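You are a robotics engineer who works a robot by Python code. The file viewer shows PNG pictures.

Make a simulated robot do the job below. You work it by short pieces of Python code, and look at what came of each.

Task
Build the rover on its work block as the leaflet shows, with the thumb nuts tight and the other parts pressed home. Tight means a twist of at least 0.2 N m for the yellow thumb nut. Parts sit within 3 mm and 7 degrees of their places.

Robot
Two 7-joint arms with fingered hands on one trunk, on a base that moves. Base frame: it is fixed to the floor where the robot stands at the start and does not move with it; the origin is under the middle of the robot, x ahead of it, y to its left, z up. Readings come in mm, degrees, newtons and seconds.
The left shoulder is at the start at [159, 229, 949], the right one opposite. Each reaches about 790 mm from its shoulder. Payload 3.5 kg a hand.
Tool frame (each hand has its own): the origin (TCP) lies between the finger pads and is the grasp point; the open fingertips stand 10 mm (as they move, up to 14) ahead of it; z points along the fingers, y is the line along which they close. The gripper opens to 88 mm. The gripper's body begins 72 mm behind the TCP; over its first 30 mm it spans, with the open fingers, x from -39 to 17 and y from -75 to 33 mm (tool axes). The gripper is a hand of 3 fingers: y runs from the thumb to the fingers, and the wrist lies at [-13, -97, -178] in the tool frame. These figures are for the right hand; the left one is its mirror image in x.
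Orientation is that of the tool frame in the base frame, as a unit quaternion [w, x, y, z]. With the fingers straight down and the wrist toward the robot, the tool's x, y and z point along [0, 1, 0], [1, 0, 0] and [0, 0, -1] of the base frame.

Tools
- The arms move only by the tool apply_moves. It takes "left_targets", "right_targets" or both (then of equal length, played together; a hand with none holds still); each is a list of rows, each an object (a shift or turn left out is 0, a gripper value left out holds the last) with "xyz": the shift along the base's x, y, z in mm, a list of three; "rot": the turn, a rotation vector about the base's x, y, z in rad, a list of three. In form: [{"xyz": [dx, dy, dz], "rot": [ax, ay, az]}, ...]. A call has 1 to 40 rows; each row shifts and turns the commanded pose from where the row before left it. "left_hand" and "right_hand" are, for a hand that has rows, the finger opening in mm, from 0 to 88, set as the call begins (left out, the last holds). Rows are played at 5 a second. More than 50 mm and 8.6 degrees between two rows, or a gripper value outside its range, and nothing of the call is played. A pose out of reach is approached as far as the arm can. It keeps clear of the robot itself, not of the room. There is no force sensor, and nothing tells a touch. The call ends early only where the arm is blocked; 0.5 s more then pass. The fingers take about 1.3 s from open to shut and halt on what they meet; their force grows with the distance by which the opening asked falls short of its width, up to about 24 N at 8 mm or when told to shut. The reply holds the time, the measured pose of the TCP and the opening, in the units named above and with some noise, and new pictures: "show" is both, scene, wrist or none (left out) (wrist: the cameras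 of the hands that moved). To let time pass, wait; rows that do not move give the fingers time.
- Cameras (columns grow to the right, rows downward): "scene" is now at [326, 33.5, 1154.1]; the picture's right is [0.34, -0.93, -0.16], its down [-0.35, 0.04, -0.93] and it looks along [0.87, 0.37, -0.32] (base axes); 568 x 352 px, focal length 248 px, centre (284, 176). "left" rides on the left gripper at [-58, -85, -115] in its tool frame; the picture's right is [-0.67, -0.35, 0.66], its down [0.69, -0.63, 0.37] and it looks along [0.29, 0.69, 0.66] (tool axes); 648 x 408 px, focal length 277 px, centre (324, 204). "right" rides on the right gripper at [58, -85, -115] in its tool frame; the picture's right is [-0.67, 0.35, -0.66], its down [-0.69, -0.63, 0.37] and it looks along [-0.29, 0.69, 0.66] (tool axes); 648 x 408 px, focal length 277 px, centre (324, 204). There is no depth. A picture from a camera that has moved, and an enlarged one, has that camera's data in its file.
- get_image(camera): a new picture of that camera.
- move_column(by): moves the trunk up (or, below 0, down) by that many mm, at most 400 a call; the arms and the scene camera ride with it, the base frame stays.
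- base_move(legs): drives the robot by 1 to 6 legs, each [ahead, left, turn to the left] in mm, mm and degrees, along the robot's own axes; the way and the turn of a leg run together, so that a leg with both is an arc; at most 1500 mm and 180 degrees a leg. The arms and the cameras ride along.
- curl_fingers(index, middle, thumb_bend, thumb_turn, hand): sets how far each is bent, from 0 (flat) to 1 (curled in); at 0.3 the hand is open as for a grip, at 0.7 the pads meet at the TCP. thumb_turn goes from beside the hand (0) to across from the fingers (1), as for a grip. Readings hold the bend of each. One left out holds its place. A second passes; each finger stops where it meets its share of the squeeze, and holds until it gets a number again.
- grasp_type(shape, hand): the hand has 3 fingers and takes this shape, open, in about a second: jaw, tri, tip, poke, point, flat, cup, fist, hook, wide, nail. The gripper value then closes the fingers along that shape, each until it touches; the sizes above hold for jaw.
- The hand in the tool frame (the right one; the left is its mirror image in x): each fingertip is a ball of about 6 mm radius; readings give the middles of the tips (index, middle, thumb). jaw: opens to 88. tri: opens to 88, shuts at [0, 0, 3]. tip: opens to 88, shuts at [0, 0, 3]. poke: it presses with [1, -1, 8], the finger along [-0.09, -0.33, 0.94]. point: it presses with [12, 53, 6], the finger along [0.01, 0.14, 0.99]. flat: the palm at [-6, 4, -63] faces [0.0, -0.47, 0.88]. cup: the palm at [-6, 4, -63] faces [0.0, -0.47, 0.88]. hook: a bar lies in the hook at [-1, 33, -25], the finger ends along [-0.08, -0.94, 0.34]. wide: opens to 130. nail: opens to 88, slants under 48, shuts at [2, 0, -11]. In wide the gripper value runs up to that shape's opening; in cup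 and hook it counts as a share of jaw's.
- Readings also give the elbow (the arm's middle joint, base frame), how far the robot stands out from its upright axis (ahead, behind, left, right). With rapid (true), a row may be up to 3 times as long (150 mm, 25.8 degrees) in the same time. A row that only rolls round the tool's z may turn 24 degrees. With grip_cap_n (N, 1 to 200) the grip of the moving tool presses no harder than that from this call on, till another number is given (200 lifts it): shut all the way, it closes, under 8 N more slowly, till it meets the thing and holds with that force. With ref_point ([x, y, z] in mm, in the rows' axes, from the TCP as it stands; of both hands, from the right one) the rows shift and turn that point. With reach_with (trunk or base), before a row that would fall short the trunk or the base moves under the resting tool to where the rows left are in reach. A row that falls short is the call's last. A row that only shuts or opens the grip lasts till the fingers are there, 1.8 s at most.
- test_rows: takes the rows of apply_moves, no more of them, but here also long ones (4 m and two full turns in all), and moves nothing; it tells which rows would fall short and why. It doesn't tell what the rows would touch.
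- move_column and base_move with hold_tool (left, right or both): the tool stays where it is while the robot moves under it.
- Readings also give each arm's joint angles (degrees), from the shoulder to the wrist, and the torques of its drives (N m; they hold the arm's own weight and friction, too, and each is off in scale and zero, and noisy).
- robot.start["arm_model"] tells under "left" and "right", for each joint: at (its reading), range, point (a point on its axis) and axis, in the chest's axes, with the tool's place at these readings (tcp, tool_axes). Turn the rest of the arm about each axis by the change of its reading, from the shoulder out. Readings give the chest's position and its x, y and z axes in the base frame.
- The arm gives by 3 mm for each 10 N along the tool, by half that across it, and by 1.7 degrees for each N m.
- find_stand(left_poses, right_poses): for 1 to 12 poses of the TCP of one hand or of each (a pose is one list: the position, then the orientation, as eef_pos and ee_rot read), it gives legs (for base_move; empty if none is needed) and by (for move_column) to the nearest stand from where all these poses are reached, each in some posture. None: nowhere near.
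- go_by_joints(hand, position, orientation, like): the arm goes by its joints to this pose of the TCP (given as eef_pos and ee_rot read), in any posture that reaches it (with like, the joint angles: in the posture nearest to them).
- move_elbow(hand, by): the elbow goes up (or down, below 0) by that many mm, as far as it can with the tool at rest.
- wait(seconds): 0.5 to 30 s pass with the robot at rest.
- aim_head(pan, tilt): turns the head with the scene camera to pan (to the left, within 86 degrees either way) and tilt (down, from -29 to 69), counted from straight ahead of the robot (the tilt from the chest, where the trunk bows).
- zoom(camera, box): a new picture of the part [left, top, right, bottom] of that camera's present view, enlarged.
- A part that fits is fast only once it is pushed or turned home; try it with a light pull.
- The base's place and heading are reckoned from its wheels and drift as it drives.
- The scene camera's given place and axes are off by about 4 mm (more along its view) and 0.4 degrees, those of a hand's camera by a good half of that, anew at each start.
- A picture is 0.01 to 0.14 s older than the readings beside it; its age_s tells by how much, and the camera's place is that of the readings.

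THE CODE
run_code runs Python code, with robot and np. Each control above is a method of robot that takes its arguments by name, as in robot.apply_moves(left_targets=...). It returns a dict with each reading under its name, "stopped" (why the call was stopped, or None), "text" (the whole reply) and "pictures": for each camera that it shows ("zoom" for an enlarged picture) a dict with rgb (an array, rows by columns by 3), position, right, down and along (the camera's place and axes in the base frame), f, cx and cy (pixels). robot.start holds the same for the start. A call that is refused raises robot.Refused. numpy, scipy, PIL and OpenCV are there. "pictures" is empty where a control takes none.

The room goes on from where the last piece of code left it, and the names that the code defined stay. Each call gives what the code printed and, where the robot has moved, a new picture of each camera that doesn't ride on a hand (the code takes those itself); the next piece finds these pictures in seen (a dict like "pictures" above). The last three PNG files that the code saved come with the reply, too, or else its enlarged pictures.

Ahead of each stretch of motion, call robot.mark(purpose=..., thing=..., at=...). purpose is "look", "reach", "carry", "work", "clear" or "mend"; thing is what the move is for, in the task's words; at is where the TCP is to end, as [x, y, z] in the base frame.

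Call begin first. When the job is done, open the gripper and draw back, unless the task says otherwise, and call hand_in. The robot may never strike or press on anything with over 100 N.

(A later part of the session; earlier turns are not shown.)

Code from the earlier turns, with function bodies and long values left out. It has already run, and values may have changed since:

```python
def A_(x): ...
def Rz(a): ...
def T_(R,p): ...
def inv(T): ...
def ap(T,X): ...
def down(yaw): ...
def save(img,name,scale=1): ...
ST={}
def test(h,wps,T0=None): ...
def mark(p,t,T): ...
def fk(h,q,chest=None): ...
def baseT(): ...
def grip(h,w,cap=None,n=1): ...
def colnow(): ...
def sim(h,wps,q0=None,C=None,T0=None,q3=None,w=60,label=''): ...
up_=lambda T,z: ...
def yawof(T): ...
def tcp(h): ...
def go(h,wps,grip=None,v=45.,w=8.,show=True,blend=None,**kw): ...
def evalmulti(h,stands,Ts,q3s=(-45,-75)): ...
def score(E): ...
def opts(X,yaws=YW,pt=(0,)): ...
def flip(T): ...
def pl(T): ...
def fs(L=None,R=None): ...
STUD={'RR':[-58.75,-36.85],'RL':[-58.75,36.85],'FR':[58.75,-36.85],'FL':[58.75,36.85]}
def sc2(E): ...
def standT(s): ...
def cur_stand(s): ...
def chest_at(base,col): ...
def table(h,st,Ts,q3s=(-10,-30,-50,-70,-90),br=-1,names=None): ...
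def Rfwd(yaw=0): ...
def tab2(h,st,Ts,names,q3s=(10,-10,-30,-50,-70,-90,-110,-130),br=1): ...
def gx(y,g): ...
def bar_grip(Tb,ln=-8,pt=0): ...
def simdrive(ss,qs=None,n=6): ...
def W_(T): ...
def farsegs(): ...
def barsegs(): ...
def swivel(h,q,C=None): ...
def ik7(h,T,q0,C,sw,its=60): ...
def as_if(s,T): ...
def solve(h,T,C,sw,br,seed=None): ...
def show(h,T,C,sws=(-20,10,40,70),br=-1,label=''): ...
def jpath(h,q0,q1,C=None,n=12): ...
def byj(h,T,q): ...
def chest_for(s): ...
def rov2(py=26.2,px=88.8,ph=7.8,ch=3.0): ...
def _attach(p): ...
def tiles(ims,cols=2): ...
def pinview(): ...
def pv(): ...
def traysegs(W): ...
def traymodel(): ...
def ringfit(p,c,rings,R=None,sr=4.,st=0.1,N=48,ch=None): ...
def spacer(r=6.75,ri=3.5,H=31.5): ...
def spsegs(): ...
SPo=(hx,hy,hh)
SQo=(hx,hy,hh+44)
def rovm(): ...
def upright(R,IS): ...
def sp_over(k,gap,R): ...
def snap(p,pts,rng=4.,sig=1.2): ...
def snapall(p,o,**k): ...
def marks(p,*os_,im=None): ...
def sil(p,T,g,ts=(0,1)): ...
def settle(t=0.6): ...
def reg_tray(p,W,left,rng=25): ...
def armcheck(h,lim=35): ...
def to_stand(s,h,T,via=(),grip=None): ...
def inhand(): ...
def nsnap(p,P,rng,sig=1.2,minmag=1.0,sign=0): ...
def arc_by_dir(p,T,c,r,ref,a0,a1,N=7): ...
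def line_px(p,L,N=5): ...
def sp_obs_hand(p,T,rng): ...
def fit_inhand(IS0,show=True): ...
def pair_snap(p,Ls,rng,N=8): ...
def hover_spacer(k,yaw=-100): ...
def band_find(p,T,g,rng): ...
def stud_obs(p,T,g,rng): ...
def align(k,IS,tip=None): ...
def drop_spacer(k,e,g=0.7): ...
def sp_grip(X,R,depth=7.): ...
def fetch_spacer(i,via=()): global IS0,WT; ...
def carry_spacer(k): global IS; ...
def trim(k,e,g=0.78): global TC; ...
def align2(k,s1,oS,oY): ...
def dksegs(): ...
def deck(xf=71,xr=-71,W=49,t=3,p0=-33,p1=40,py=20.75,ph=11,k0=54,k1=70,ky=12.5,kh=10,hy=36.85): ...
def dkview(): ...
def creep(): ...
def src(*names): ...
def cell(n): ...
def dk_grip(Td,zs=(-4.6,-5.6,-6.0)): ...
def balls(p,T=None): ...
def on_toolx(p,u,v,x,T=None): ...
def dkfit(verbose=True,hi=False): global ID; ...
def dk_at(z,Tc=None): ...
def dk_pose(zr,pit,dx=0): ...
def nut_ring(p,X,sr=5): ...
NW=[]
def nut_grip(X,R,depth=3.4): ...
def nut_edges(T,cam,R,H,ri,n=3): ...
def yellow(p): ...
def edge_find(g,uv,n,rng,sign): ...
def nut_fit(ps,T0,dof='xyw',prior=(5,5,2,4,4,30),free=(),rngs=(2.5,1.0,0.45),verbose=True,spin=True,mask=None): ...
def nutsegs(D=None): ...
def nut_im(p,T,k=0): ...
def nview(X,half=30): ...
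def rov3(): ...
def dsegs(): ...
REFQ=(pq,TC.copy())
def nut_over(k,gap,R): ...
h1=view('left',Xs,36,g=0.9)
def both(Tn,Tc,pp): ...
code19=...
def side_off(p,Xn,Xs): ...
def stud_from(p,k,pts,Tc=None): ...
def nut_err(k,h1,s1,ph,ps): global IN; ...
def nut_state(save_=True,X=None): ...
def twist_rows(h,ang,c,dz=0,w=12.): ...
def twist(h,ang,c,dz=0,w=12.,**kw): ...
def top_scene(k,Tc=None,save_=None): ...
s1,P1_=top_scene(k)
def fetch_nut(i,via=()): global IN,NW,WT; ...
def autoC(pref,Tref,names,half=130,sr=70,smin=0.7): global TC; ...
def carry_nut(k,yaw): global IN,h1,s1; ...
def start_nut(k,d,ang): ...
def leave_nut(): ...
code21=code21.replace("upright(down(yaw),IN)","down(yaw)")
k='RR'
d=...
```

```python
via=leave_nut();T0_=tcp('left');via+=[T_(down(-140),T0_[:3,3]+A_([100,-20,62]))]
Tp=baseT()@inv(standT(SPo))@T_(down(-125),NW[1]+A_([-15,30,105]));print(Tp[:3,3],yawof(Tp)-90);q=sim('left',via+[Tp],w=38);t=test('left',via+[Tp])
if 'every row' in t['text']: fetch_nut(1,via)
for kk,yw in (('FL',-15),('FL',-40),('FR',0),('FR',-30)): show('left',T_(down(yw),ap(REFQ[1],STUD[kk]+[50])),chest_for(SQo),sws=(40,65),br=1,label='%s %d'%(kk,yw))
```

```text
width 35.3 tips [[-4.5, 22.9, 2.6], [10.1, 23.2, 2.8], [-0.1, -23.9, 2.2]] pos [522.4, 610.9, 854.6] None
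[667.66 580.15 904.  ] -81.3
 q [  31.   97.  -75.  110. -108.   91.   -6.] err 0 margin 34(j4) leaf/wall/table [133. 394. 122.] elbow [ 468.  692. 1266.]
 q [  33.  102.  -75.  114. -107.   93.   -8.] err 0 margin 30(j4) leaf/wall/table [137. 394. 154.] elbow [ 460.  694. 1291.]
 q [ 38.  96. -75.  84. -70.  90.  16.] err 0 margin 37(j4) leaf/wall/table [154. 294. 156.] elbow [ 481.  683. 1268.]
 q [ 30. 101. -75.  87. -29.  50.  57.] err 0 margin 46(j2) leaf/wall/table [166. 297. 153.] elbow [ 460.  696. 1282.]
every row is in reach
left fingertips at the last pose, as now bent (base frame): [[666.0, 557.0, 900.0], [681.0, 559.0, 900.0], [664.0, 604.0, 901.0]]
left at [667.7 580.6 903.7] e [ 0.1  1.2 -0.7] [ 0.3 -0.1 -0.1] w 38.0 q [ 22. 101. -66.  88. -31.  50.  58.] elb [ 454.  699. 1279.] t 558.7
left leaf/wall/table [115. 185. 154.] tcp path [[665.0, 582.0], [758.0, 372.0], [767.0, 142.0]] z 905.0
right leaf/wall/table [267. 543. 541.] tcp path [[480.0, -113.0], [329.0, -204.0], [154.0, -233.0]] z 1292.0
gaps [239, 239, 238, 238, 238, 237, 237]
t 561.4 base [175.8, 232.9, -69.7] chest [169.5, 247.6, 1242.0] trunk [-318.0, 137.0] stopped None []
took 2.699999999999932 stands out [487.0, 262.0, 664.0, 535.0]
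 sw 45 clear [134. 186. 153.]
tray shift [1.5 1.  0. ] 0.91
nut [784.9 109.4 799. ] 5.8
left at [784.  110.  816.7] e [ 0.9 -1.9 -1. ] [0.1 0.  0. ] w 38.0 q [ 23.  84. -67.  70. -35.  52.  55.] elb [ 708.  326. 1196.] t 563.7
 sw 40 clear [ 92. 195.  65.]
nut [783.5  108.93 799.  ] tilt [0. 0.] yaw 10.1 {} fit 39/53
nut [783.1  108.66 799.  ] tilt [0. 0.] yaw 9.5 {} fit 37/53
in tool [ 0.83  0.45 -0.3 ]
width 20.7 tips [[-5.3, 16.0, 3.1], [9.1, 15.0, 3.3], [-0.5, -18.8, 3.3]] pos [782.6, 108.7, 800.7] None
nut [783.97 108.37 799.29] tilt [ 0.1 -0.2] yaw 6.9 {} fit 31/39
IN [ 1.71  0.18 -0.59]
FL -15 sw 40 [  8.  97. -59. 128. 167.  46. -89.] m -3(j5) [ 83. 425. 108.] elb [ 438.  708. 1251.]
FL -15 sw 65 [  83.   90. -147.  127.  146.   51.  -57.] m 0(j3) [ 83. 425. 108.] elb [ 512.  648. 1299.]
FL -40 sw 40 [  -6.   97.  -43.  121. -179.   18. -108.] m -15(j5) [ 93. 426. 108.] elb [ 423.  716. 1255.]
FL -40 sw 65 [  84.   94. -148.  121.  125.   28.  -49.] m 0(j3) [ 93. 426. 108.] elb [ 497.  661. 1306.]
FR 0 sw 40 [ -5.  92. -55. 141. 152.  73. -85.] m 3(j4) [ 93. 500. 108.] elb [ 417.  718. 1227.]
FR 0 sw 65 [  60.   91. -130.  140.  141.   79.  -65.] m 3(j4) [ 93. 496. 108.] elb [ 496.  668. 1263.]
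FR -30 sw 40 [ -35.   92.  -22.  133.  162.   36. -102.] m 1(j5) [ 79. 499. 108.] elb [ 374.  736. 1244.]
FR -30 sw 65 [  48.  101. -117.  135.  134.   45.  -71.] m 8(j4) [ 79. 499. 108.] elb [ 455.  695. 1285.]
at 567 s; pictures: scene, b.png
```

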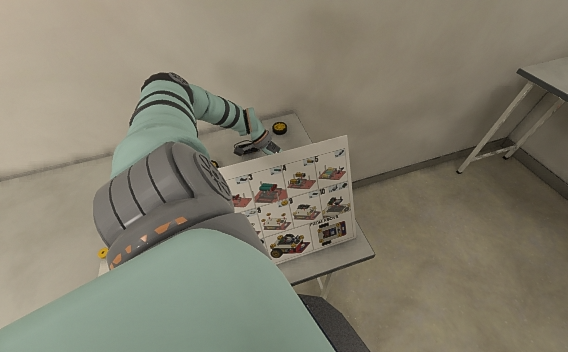

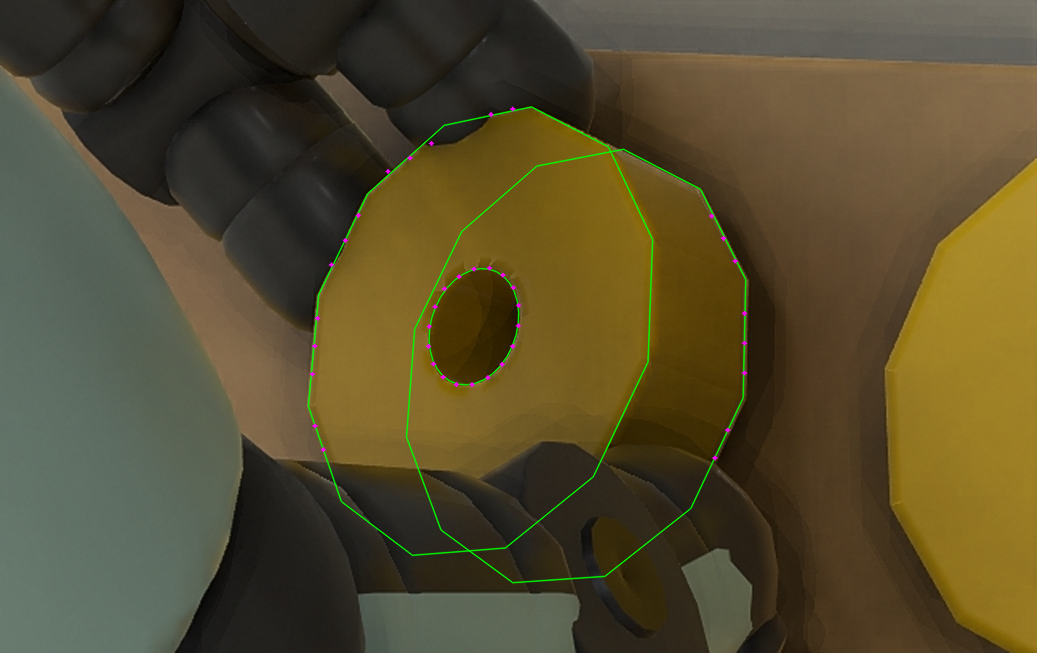

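```python
k='FL';carry_nut(k,-68)
```

```text
left at [784.7 144.  920.6] e [-0.7 -1.4 -0.3] [-0.3  0.   0.2] w 19.9 q [ 20. 104. -64.  86. -30.  57.  52.] elb [ 701.  363. 1294.] t 568.6
 sw 47 clear [123. 191. 170.]
t 571.1 base [172.0, 236.1, -23.2] chest [159.0, 241.1, 1242.5] trunk [-318.0, 137.0] stopped None []
took 2.5 stands out [488.0, 264.0, 688.0, 536.0]
nut [659.41 616.9  921.07] tilt [ 0.8 -0.9] yaw 21.5 {} fit 28/37
IN [ 1.88  0.29 -0.41]
C [558.3  551.38 809.54] [  0.01   0.01 -88.43] sd [0.78 0.92 0.5  0.1  0.1  0.37] 
 rms 0.19 [('s0.pR', 0.42), ('s0.dkrR', 0.17), ('s0.pL', 0.15)] cam dev [0.02]
8 points
 q [ 18. 105. -64. 118. -34.  14.  94.] err 0 margin 26(j4) leaf/wall/table [ 78. 371. 149.] elbow [ 432.  707. 1300.]
 q [ 17. 102. -64. 115. -36.  13.  94.] err 0 margin 29(j4) leaf/wall/table [ 84. 417. 127.] elbow [ 436.  708. 1280.]
left at [595.1 493.1 877.9] e [-0.1  0.1 -1.9] [ 0.3 -0.1  0.1] w 19.5 q [ 20. 102. -68. 116. -32.  11.  91.] elb [ 442.  705. 1284.] t 574.0
 sw 45 clear [ 74. 422. 126.]
at 574 s; pictures: scene, a.png
```

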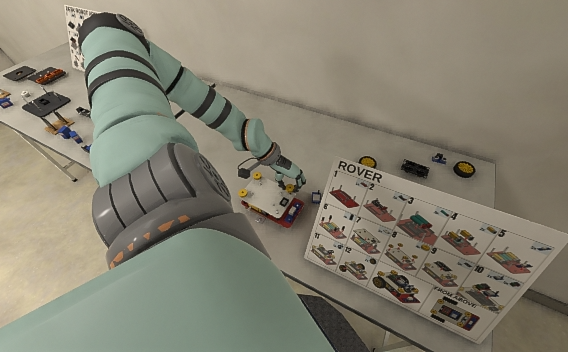

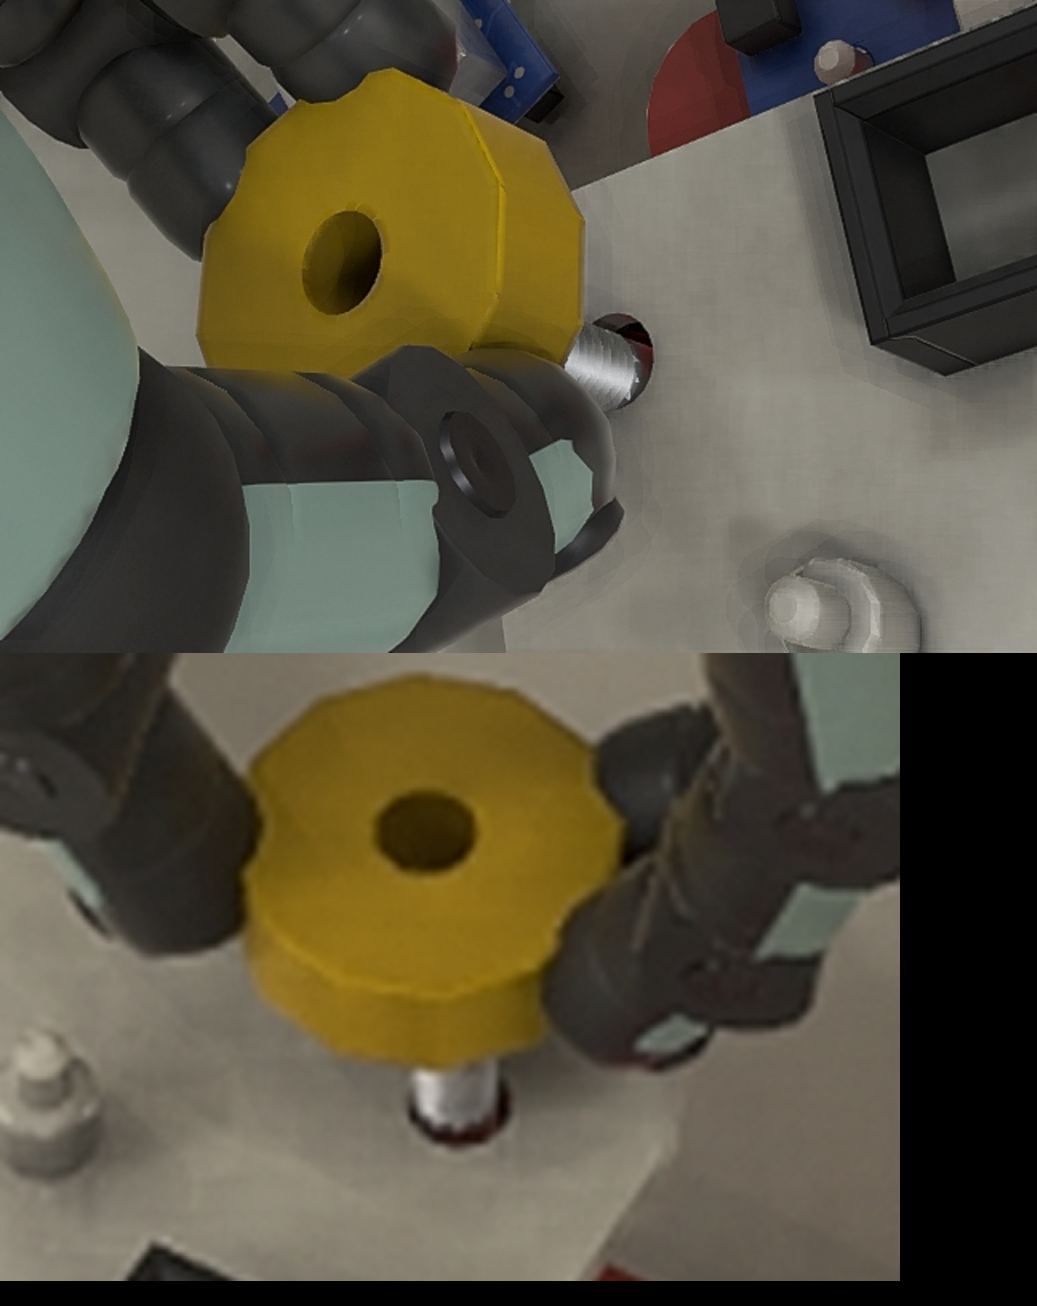

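```python
d=nut_err(k,h1,s1,snap(h1,[(590,325),(604,330),(620,336),(632,341)],rng=3),snap(s1,[(413,422),(415,440),(497,420),(498,440)],rng=4,sig=2))
```

```text
nut [597.38 493.35 877.86] tilt [ 1.2 -0.8] yaw 4.9 {} fit 30/36
left across [0.53 0.85] offset 0.95 res [-0.8  0.5  0.   0.1]
scene across [-0.54  0.84] offset -1.74 res [ 2.4  3.8 -2.9 -2.9]
move by [ 2.52 -0.46] gap 10.5
at 574 s; pictures: a.png
```

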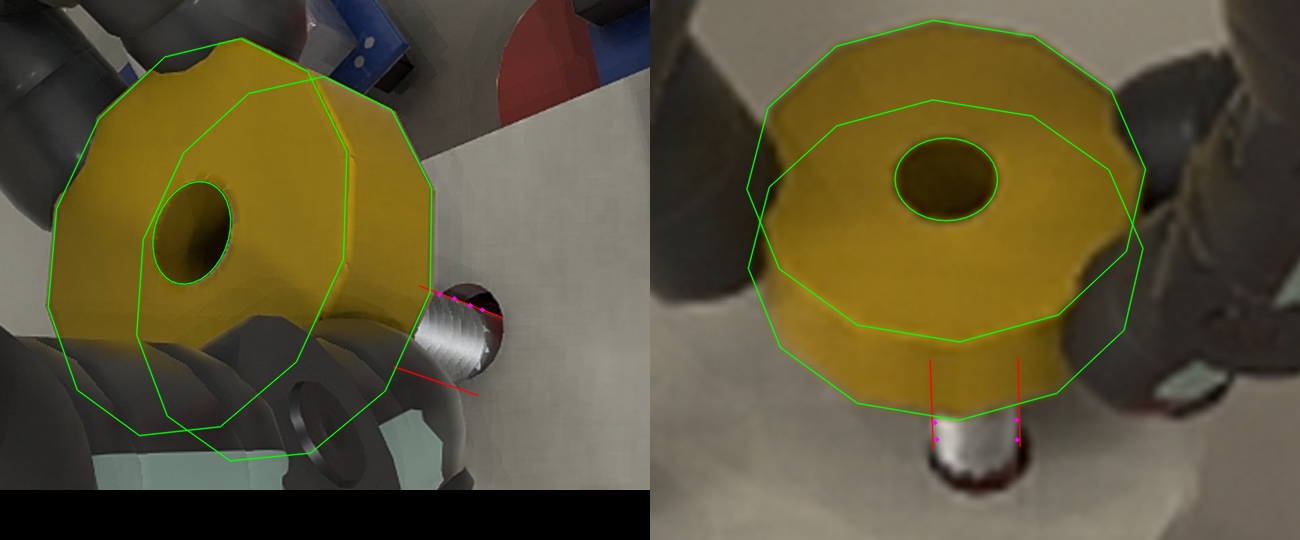

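```python
start_nut(k,A_([2.33,-0.58,0]),56)
```

```text
cmd 6.5 lag -0.4 F [-0.2 -0.1  0.1] w 19.5
 cmd 5.5 lag -0.2 F [ 1.  -1.1 -2.4] w 19.5
nut [599.97 493.02 857.7 ] tilt [0.5 0.2] yaw 4.6 {} fit 28/37
  in hand [2.73 0.62 0.2 ]
nut top 51.05 side -0.14 (score 6.0)
nut [600.17 492.95 857.7 ] tilt [ 0.  -0.2] yaw 9.6 {} fit 27/40
  in hand [ 2.93  0.57 -0.19]
slip [-0.1 -0.4  1.1]
nut top 46.88 side 8.64 (score 2.1)
at 578 s; pictures: scene, b.png, a.png
```

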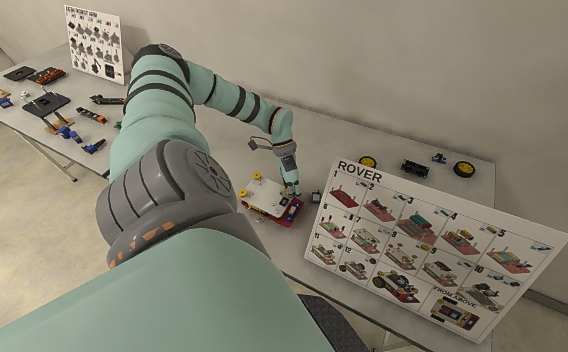

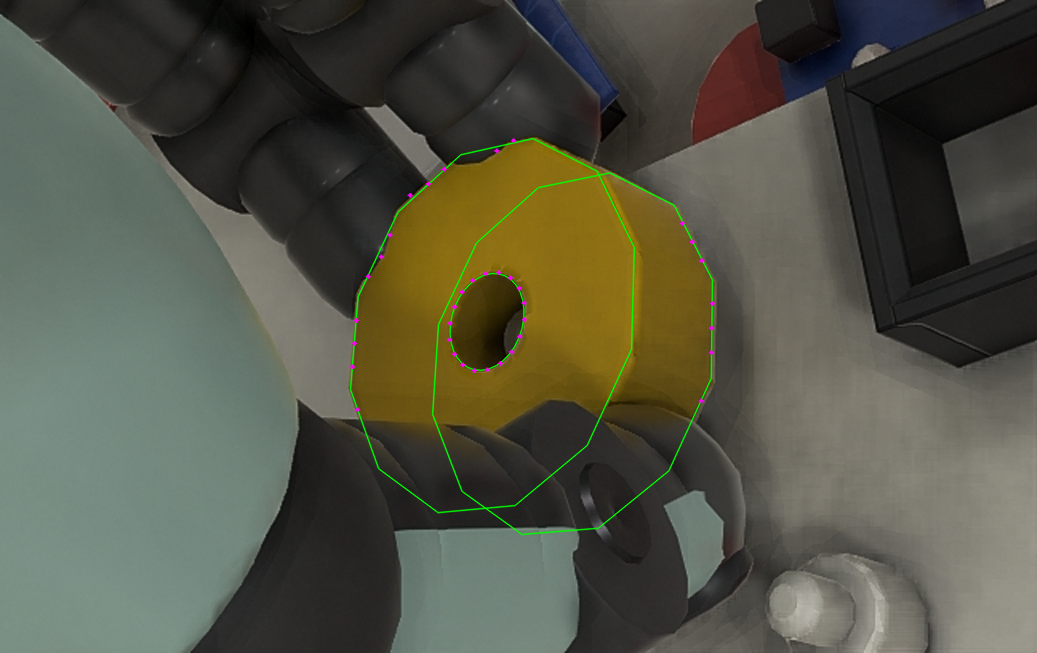

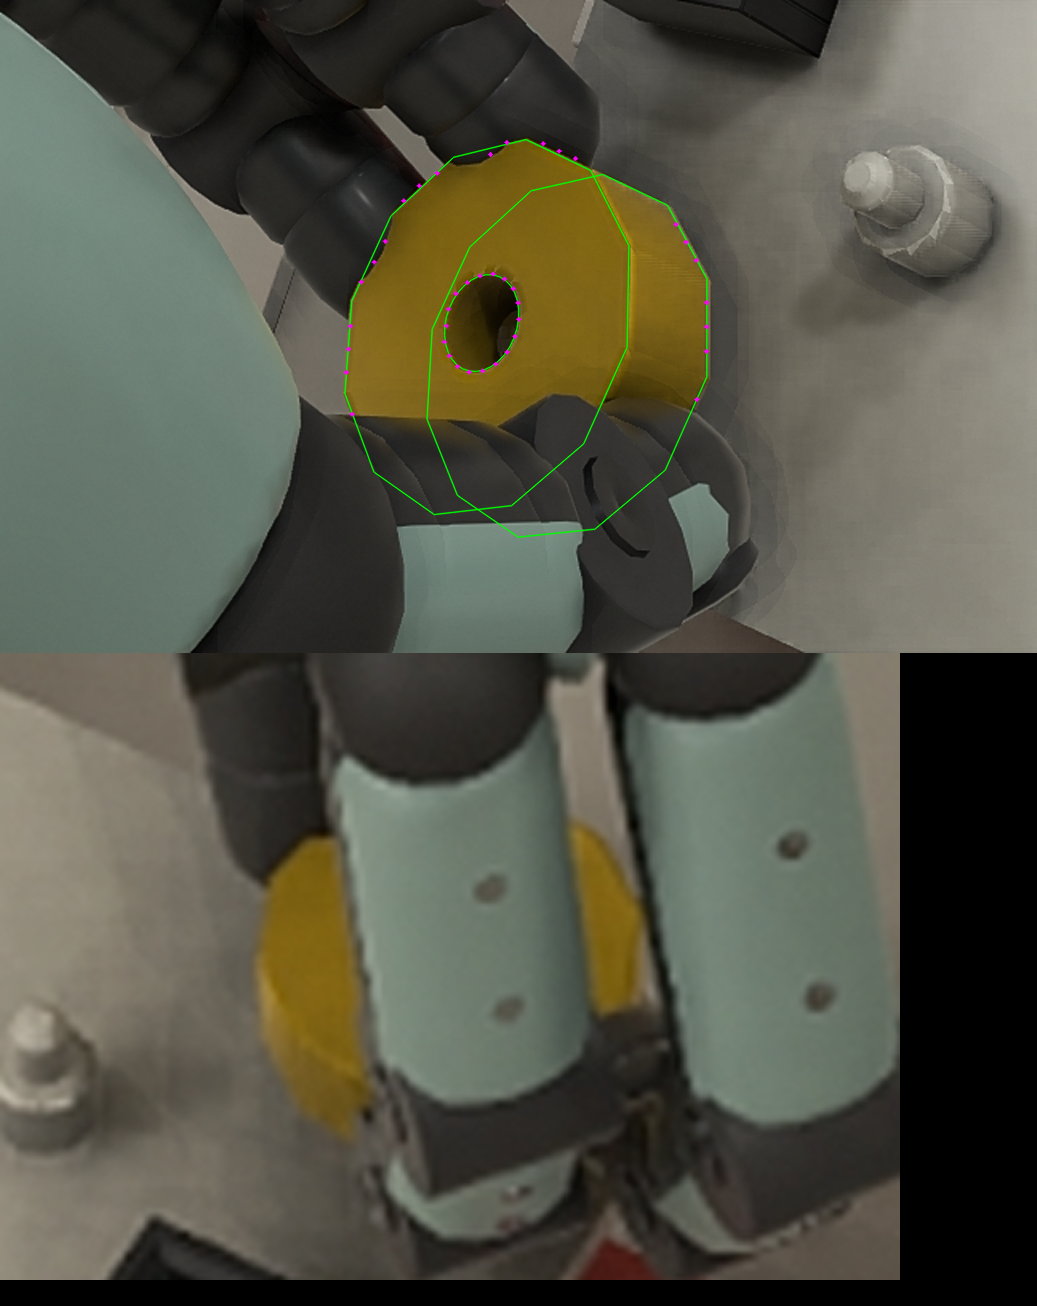

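```python
def leave_nut(w=34):
    mark('clear','yellow thumb nut',up_(tcp('left'),45));grip('left',w,20);T0=tcp('left');return [(up_(T0,18),12),up_(T0,45)]
via=leave_nut(30);go('left',via[:1],show=False);via=via[1:]
Tp=baseT()@inv(standT(SPo))@T_(down(-125),NW[0]+A_([-15,30,105]));print(Tp[:3,3],yawof(Tp)-90);q=sim('left',via+[Tp],w=38);t=test('left',via+[Tp])
if 'every row' in t['text']: fetch_nut(0,via)
for kk,yw in (('FR',-60),('FR',-72),('FR',-85),('FR',-155)): show('left',T_(down(yw),ap(REFQ[1],STUD[kk]+[50])),chest_for(SQo),sws=(40,55),br=1,label='%s %d'%(kk,yw))
```

```text
width 28.2 tips [[-4.9, 20.0, 4.6], [10.0, 20.0, 2.1], [-1.1, -20.3, 3.3]] pos [597.2, 494.9, 856.9] None
[629.2  613.82 904.  ] -80.00000000000001
 q [ 35.  94. -69. 100. -64.  67.  50.] err 0 margin 44(j4) leaf/wall/table [ 70. 340. 151.] elbow [ 471.  689. 1257.]
 q [ 19. 105. -69.  90. -23.  51.  49.] err 0 margin 42(j2) leaf/wall/table [101. 345. 152.] elbow [ 432.  708. 1295.]
every row is in reach
left fingertips at the last pose, as now bent (base frame): [[627.0, 592.0, 900.0], [642.0, 595.0, 901.0], [624.0, 635.0, 901.0]]
left at [629.2 614.2 904.2] e [-0.   1.   0.5] [ 0.   0.2 -0.2] w 35.9 q [ 17. 105. -67.  91. -23.  50.  49.] elb [ 435.  708. 1300.] t 582.4
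left leaf/wall/table [108. 189. 153.] tcp path [[625.0, 615.0], [736.0, 413.0], [761.0, 183.0]] z 904.0
right leaf/wall/table [262. 536. 540.] tcp path [[488.0, -106.0], [333.0, -201.0], [154.0, -230.0]] z 1291.0
gaps [238, 237, 237, 237, 237, 237, 237]
t 584.7 base [171.8, 237.7, -68.4] chest [166.6, 248.4, 1241.4] trunk [-318.0, 137.0] stopped None []
took 2.300000000000068 stands out [487.0, 263.0, 674.0, 536.0]
 sw 52 clear [128. 190. 153.]
tray shift [0.5 5.  0. ] 0.9
nut [779.  153.1 799. ] 5.6
left at [778.2 153.7 816.7] e [-1.  -2.2  1.1] [ 0.3 -0.1  0.1] w 35.9 q [ 20.  88. -68.  74. -30.  51.  49.] elb [ 702.  355. 1213.] t 587.3
 sw 45 clear [ 93. 201.  65.]
nut [778.59 154.12 799.  ] tilt [0. 0.] yaw 10.5 {} fit 38/48
nut [778.65 152.57 799.  ] tilt [0. 0.] yaw 10.3 {} fit 39/54
in tool [ 1.94  1.24 -0.3 ]
width 19.5 tips [[-4.8, 13.4, 2.8], [10.1, 13.3, 3.2], [-0.4, -17.9, 2.3]] pos [777.0, 153.7, 798.9] None
Traceback (most recent call last):
  File "code277", line 5, in <module>
    if 'every row' in t['text']: fetch_nut(0,via)
                                 ~~~~~~~~~^^^^^^^
  File "code105", line 12, in held
    if not lo<w<hi: raise RuntimeError('grip lost? width %.1f'%w)
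                    ^^^^^^^^^^^^^^^^^^^^^^^^^^^^^^^^^^^^^^^^^^^^^
RuntimeError: grip lost? width 16.9
at 590 s; pictures: scene, 1815_zoom.png, 1820_zoom.png, 1824_zoom.png
```

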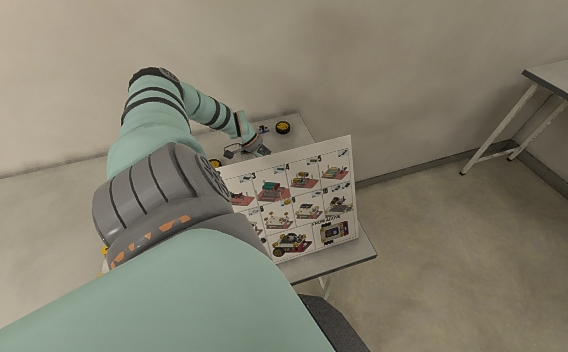

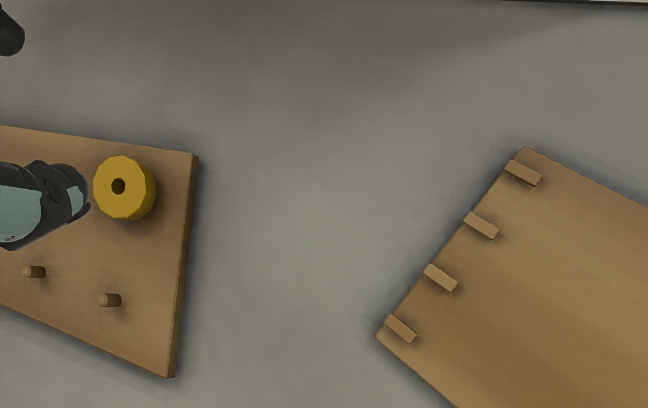

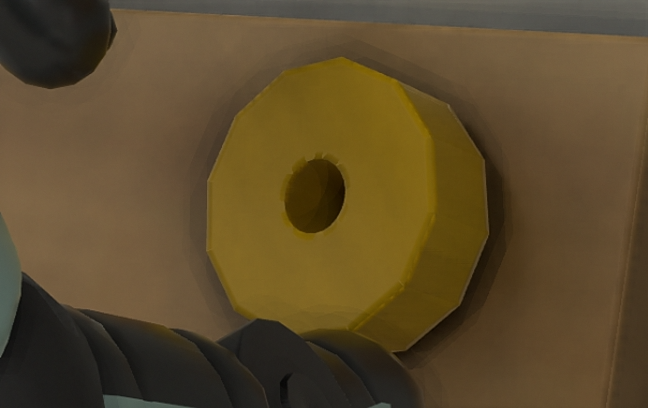

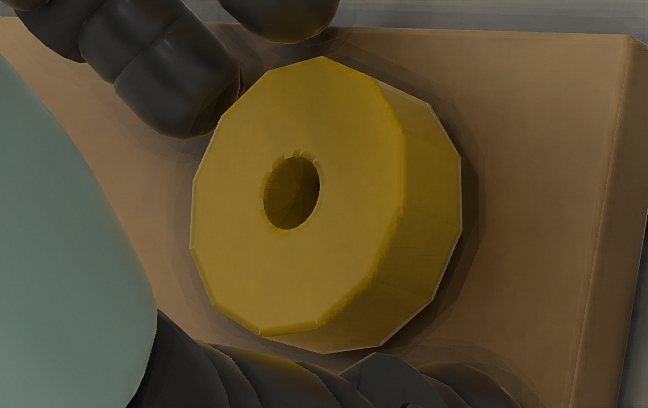

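```python
print(ST['left_fingertips'])
T=T_(Rz(10.3),[778.65,152.57,799]);p=nview(T[:3,3]);T2=nut_fit(p,T,'xyzuvw',prior=(3,3,1.5,4,4,10),spin=False);IN=inv(tcp('left'))@T2;print('IN',IN[:3,3]);save(nut_im(p,T2),'a.png')
for kk,yw in (('FR',-60),('FR',-72),('FR',-85),('FR',-155)): show('left',T_(down(yw),ap(REFQ[1],STUD[kk]+[50])),chest_for(SQo),sws=(40,55),br=1,label='%s %d'%(kk,yw))
```

```text
[[-4.6, 13.2, 4.6], [10.1, 13.3, 3.2], [-0.5, -16.6, 3.6]]
nut [780.89 154.35 799.59] tilt [-0.4 -0.7] yaw 6.9 {} fit 27/40
IN [ 2.76 -1.5  -0.89]
FR -60 sw 40 [ -39.   93.  -14.  125. -133.    8. -172.] m 0(j7) [ 67. 504. 108.] elb [ 377.  734. 1254.]
FR -60 sw 55 [ -8. 104. -53. 127. 121.  10. -63.] m 16(j4) [ 68. 504. 108.] elb [ 425.  711. 1286.]
FR -72 sw 40 [-35.  94. -17. 122. -71.  12. 116.] m 21(j4) [ 67. 504. 108.] elb [ 387.  730. 1255.]
FR -72 sw 55 [  6. 104. -65. 124.  34.   6.  18.] m 19(j4) [ 67. 504. 108.] elb [ 434.  707. 1288.]
FR -85 sw 40 [-26.  96. -24. 119. -56.  23.  88.] m 25(j4) [ 67. 486. 108.] elb [ 402.  725. 1256.]
FR -85 sw 55 [ 28. 104. -86. 121. -12.  15.  50.] m 23(j4) [ 67. 486. 108.] elb [ 447.  700. 1289.]
FR -155 sw 40 [ 50.  91. -95. 110. -75.  65.  35.] m 34(j4) [ 73. 402. 108.] elb [ 501.  666. 1256.]
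FR -155 sw 55 [  80.   86. -133.  109.  -58.   53.   28.] m 13(j3) [ 73. 402. 108.] elb [ 535.  628. 1290.]
at 590 s; pictures: a.png
```

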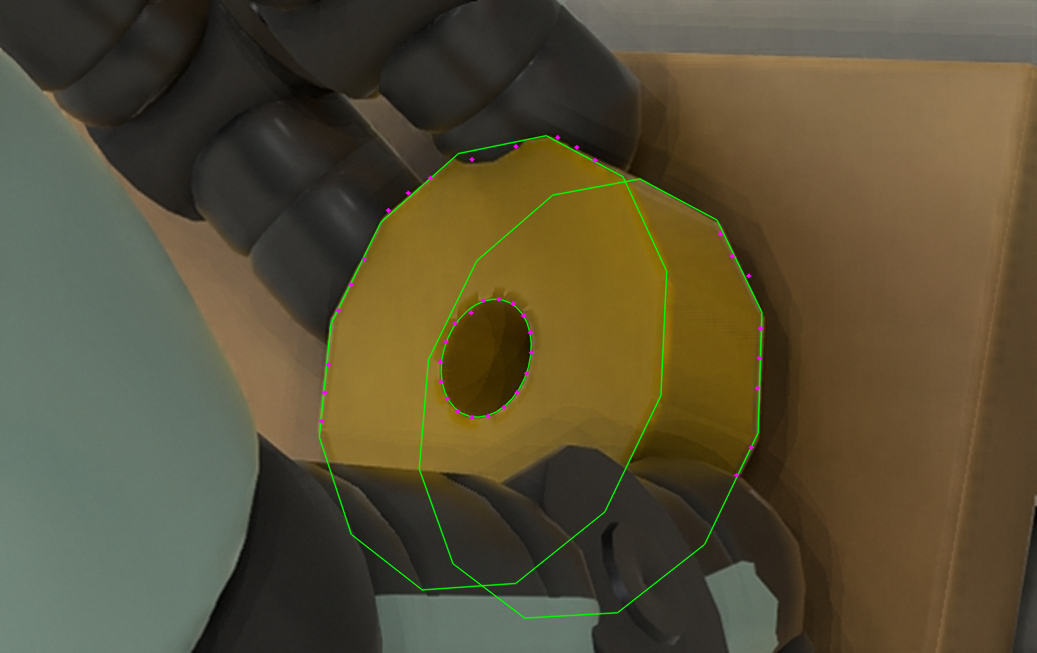

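```python
code21=code21.replace("held('left',17,27)","held('left',14,27)").replace("def leave_nut():","def leave_nut(w=34):").replace("grip('left',34,20)","grip('left',w,20)").replace("yaw-95","yaw-65");open('lib21.py','w').write(code21);exec(code21)
k='FR';carry_nut(k,-88)
```

```text
left at [784.6 189.3 920.9] e [-1.1 -1.1  0.5] [-0.2 -0.2  0.2] w 17.0 q [ 16. 106. -66.  86. -25.  58.  44.] elb [ 691.  382. 1300.] t 592.2
 sw 52 clear [124. 190. 170.]
t 594.8 base [170.6, 232.1, -24.3] chest [160.3, 239.0, 1242.8] trunk [-318.0, 137.0] stopped None []
took 2.599999999999909 stands out [486.0, 262.0, 700.0, 535.0]
nut [648.92 629.3  920.89] tilt [ 1.2 -2.6] yaw 14.1 {} fit 27/35
IN [ 5.37 -0.87 -0.46]
C [557.94 552.75 809.56] [  0.01   0.   -88.04] sd [0.78 0.92 0.5  0.1  0.1  0.37] 
 rms 0.2 [('s0.pR', 0.41), ('s0.pL', 0.26), ('s0.dkfL', 0.13)] cam dev [0.01]
8 points
 q [ 11. 111. -66. 126. -20.  20.  58.] err 0 margin 18(j4) leaf/wall/table [ 65. 383. 149.] elbow [ 429.  700. 1324.]
 q [ 10. 106. -66. 123. -23.  18.  60.] err 0 margin 21(j4) leaf/wall/table [ 64. 474. 127.] elbow [ 433.  703. 1302.]
left at [518.  491.2 877.9] e [ 1.1 -1.   0. ] [ 0.1 -0.   0.1] w 17.4 q [ 11. 107. -67. 124. -22.  18.  58.] elb [ 436.  702. 1303.] t 597.4
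 sw 53 clear [ 49. 477. 127.]
at 597 s; pictures: scene, a.png
```

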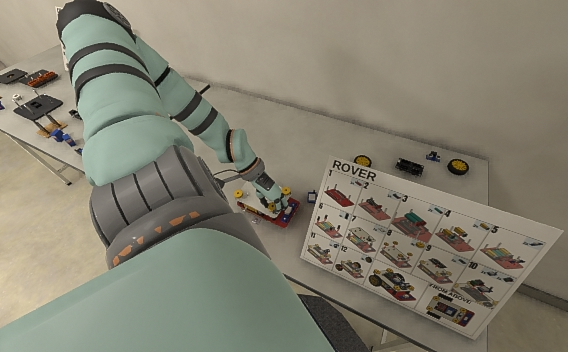

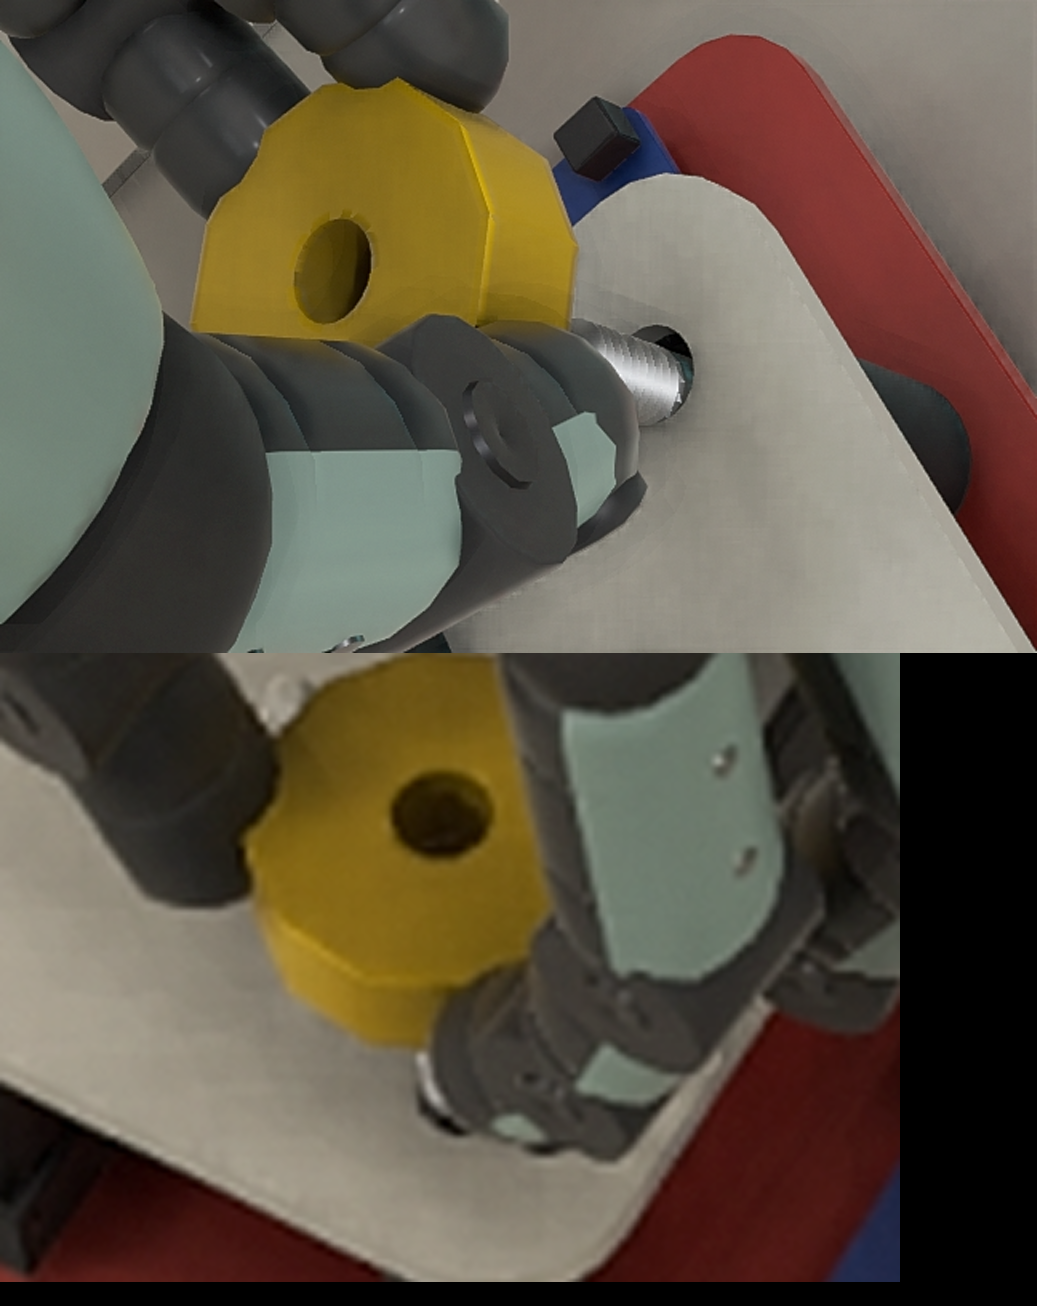

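```python
code19=code19.replace("2.95","2.78");open('lib19.py','w').write(code19);exec(code19)
d=nut_err(k,h1,s1,snap(h1,[(595,322),(615,329),(650,342),(668,350)],rng=3),snap(s1,[(417,408),(419,420),(421,430)],rng=4,sig=2));print(IN[:3,3],ST['left_fingertips'])
```

```text
nut [524.01 492.47 878.23] tilt [ 1.4 -1.8] yaw 8.1 {} fit 27/34
left across [0.77 0.64] offset 0.34 res [-0.1 -0.1  0.9 -0.5]
scene across [-0.64  0.77] offset 0.57 res [-1.6  0.   1.4]
move by [-0.1   0.66] gap 10.9
[ 6.05 -1.06 -0.37] [[-6.1, 11.5, 3.3], [9.8, 14.1, 3.1], [-0.5, -16.6, 1.2]]
at 597 s; pictures: a.png
```

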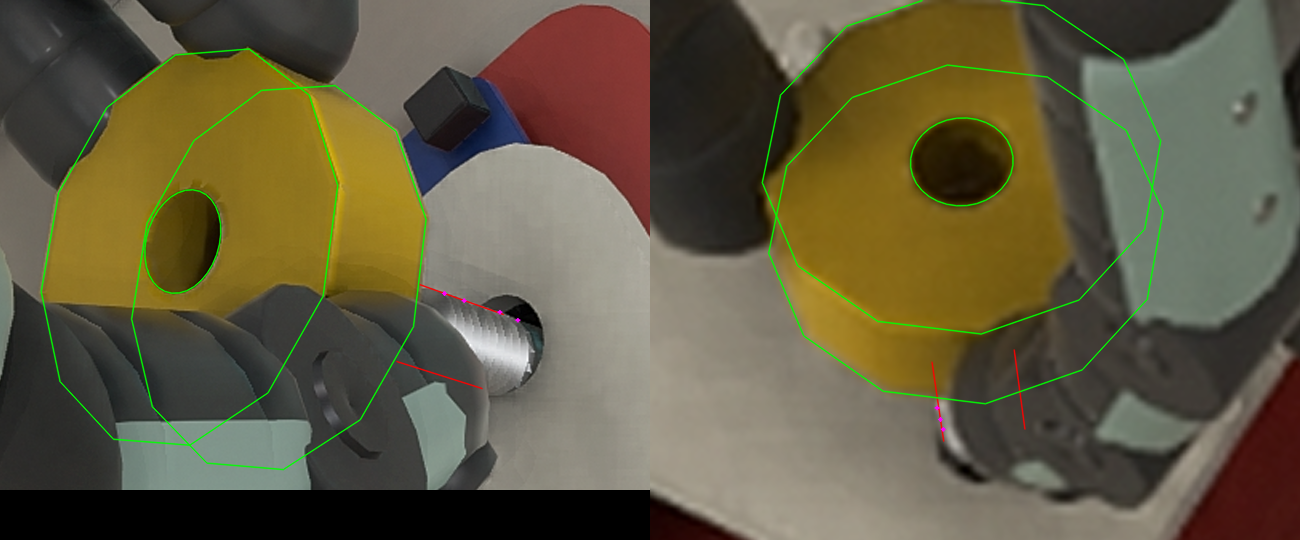

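```python
start_nut(k,A_([-0.35,0.66,0]),64)
```

```text
cmd 6.5 lag 0.7 F [-0.  -0.7 -1.2] w 17.7
 cmd 5.5 lag 0.7 F [-1.4 -1.9 -1.4] w 17.6
 cmd 7.0 lag 0.8 F [ 0.4 -2.9 -3.5] w 17.7
nut [523.8  493.6  857.32] tilt [1.1 0.2] yaw 9.3 {} fit 30/36
  in hand [ 6.17 -1.59 -1.34]
nut top 50.29 side 0.81 (score 6.2)
nut [523.43 492.94 856.35] tilt [ 0.2 -0.6] yaw 5.6 {} fit 27/35
  in hand [ 6.58 -0.95 -0.76]
slip [-0.1 -0.5  0.3]
nut top 60.42 side 0.67 (score 2.3)
at 602 s; pictures: scene, b.png, a.png
```

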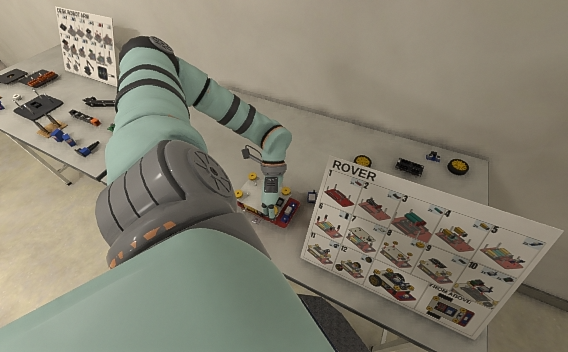

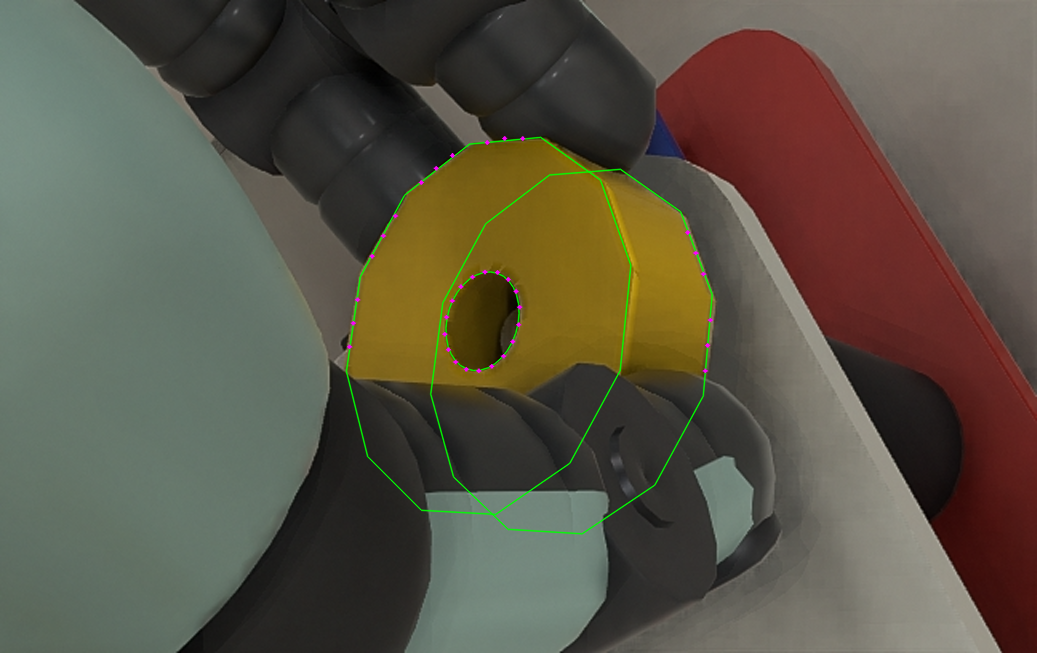

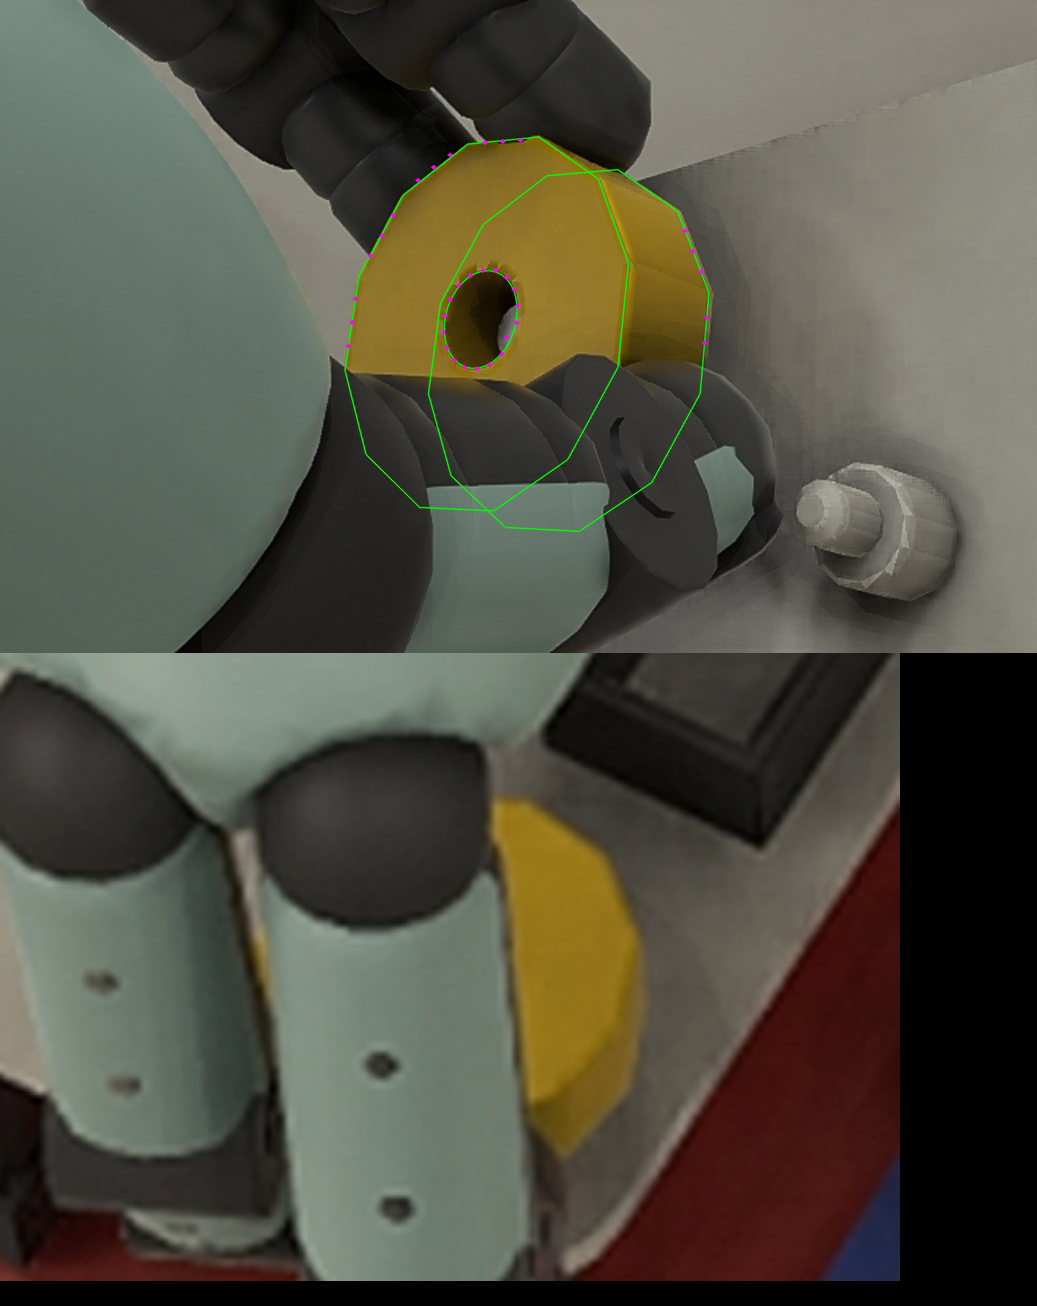

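```python
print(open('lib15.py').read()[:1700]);print(ST['right_joint angles'],ST['left_joint angles'],colnow(),tcp('right'))
for c in (100,120,155,200,279): print(c,fk('right',ST['right_joint angles'],chest_at((0,0,0),c))[1][1].round(0))
```

```text
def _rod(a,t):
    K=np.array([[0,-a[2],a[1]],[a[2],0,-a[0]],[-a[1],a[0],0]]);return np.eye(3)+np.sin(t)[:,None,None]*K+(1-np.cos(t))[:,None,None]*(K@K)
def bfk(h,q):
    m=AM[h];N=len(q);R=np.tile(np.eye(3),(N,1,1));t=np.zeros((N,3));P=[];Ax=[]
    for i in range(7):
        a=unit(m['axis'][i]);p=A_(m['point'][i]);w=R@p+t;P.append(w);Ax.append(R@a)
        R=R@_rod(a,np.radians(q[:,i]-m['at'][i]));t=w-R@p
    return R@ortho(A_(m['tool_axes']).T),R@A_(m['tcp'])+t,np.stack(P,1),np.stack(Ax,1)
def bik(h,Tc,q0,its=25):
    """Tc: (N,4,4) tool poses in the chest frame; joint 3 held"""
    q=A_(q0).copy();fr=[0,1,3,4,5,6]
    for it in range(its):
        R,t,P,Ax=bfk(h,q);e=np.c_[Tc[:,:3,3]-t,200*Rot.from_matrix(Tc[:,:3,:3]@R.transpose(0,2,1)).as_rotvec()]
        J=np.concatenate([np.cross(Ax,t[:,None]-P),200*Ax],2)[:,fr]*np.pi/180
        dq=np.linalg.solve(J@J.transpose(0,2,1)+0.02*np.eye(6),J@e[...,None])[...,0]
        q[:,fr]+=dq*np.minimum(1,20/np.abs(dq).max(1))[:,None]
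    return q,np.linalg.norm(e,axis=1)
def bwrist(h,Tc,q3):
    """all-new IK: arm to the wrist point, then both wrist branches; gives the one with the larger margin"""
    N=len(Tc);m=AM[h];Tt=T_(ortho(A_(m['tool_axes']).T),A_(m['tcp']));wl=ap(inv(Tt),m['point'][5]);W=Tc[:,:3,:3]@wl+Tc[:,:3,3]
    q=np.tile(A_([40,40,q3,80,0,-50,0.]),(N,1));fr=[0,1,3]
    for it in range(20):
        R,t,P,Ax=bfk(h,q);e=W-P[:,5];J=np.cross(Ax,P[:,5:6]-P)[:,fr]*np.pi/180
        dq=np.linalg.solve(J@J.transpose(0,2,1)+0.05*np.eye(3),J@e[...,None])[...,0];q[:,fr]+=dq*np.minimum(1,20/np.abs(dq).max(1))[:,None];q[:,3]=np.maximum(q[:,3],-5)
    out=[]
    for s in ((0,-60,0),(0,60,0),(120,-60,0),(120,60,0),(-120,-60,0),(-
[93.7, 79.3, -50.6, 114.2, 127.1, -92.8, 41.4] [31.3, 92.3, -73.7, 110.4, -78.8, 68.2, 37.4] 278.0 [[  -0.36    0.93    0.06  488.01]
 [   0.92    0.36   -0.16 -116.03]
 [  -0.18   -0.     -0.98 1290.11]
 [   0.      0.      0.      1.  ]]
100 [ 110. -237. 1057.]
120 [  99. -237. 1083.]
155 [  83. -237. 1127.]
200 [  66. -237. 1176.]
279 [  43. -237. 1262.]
at 602 s; pictures: none, as the robot has not moved
```

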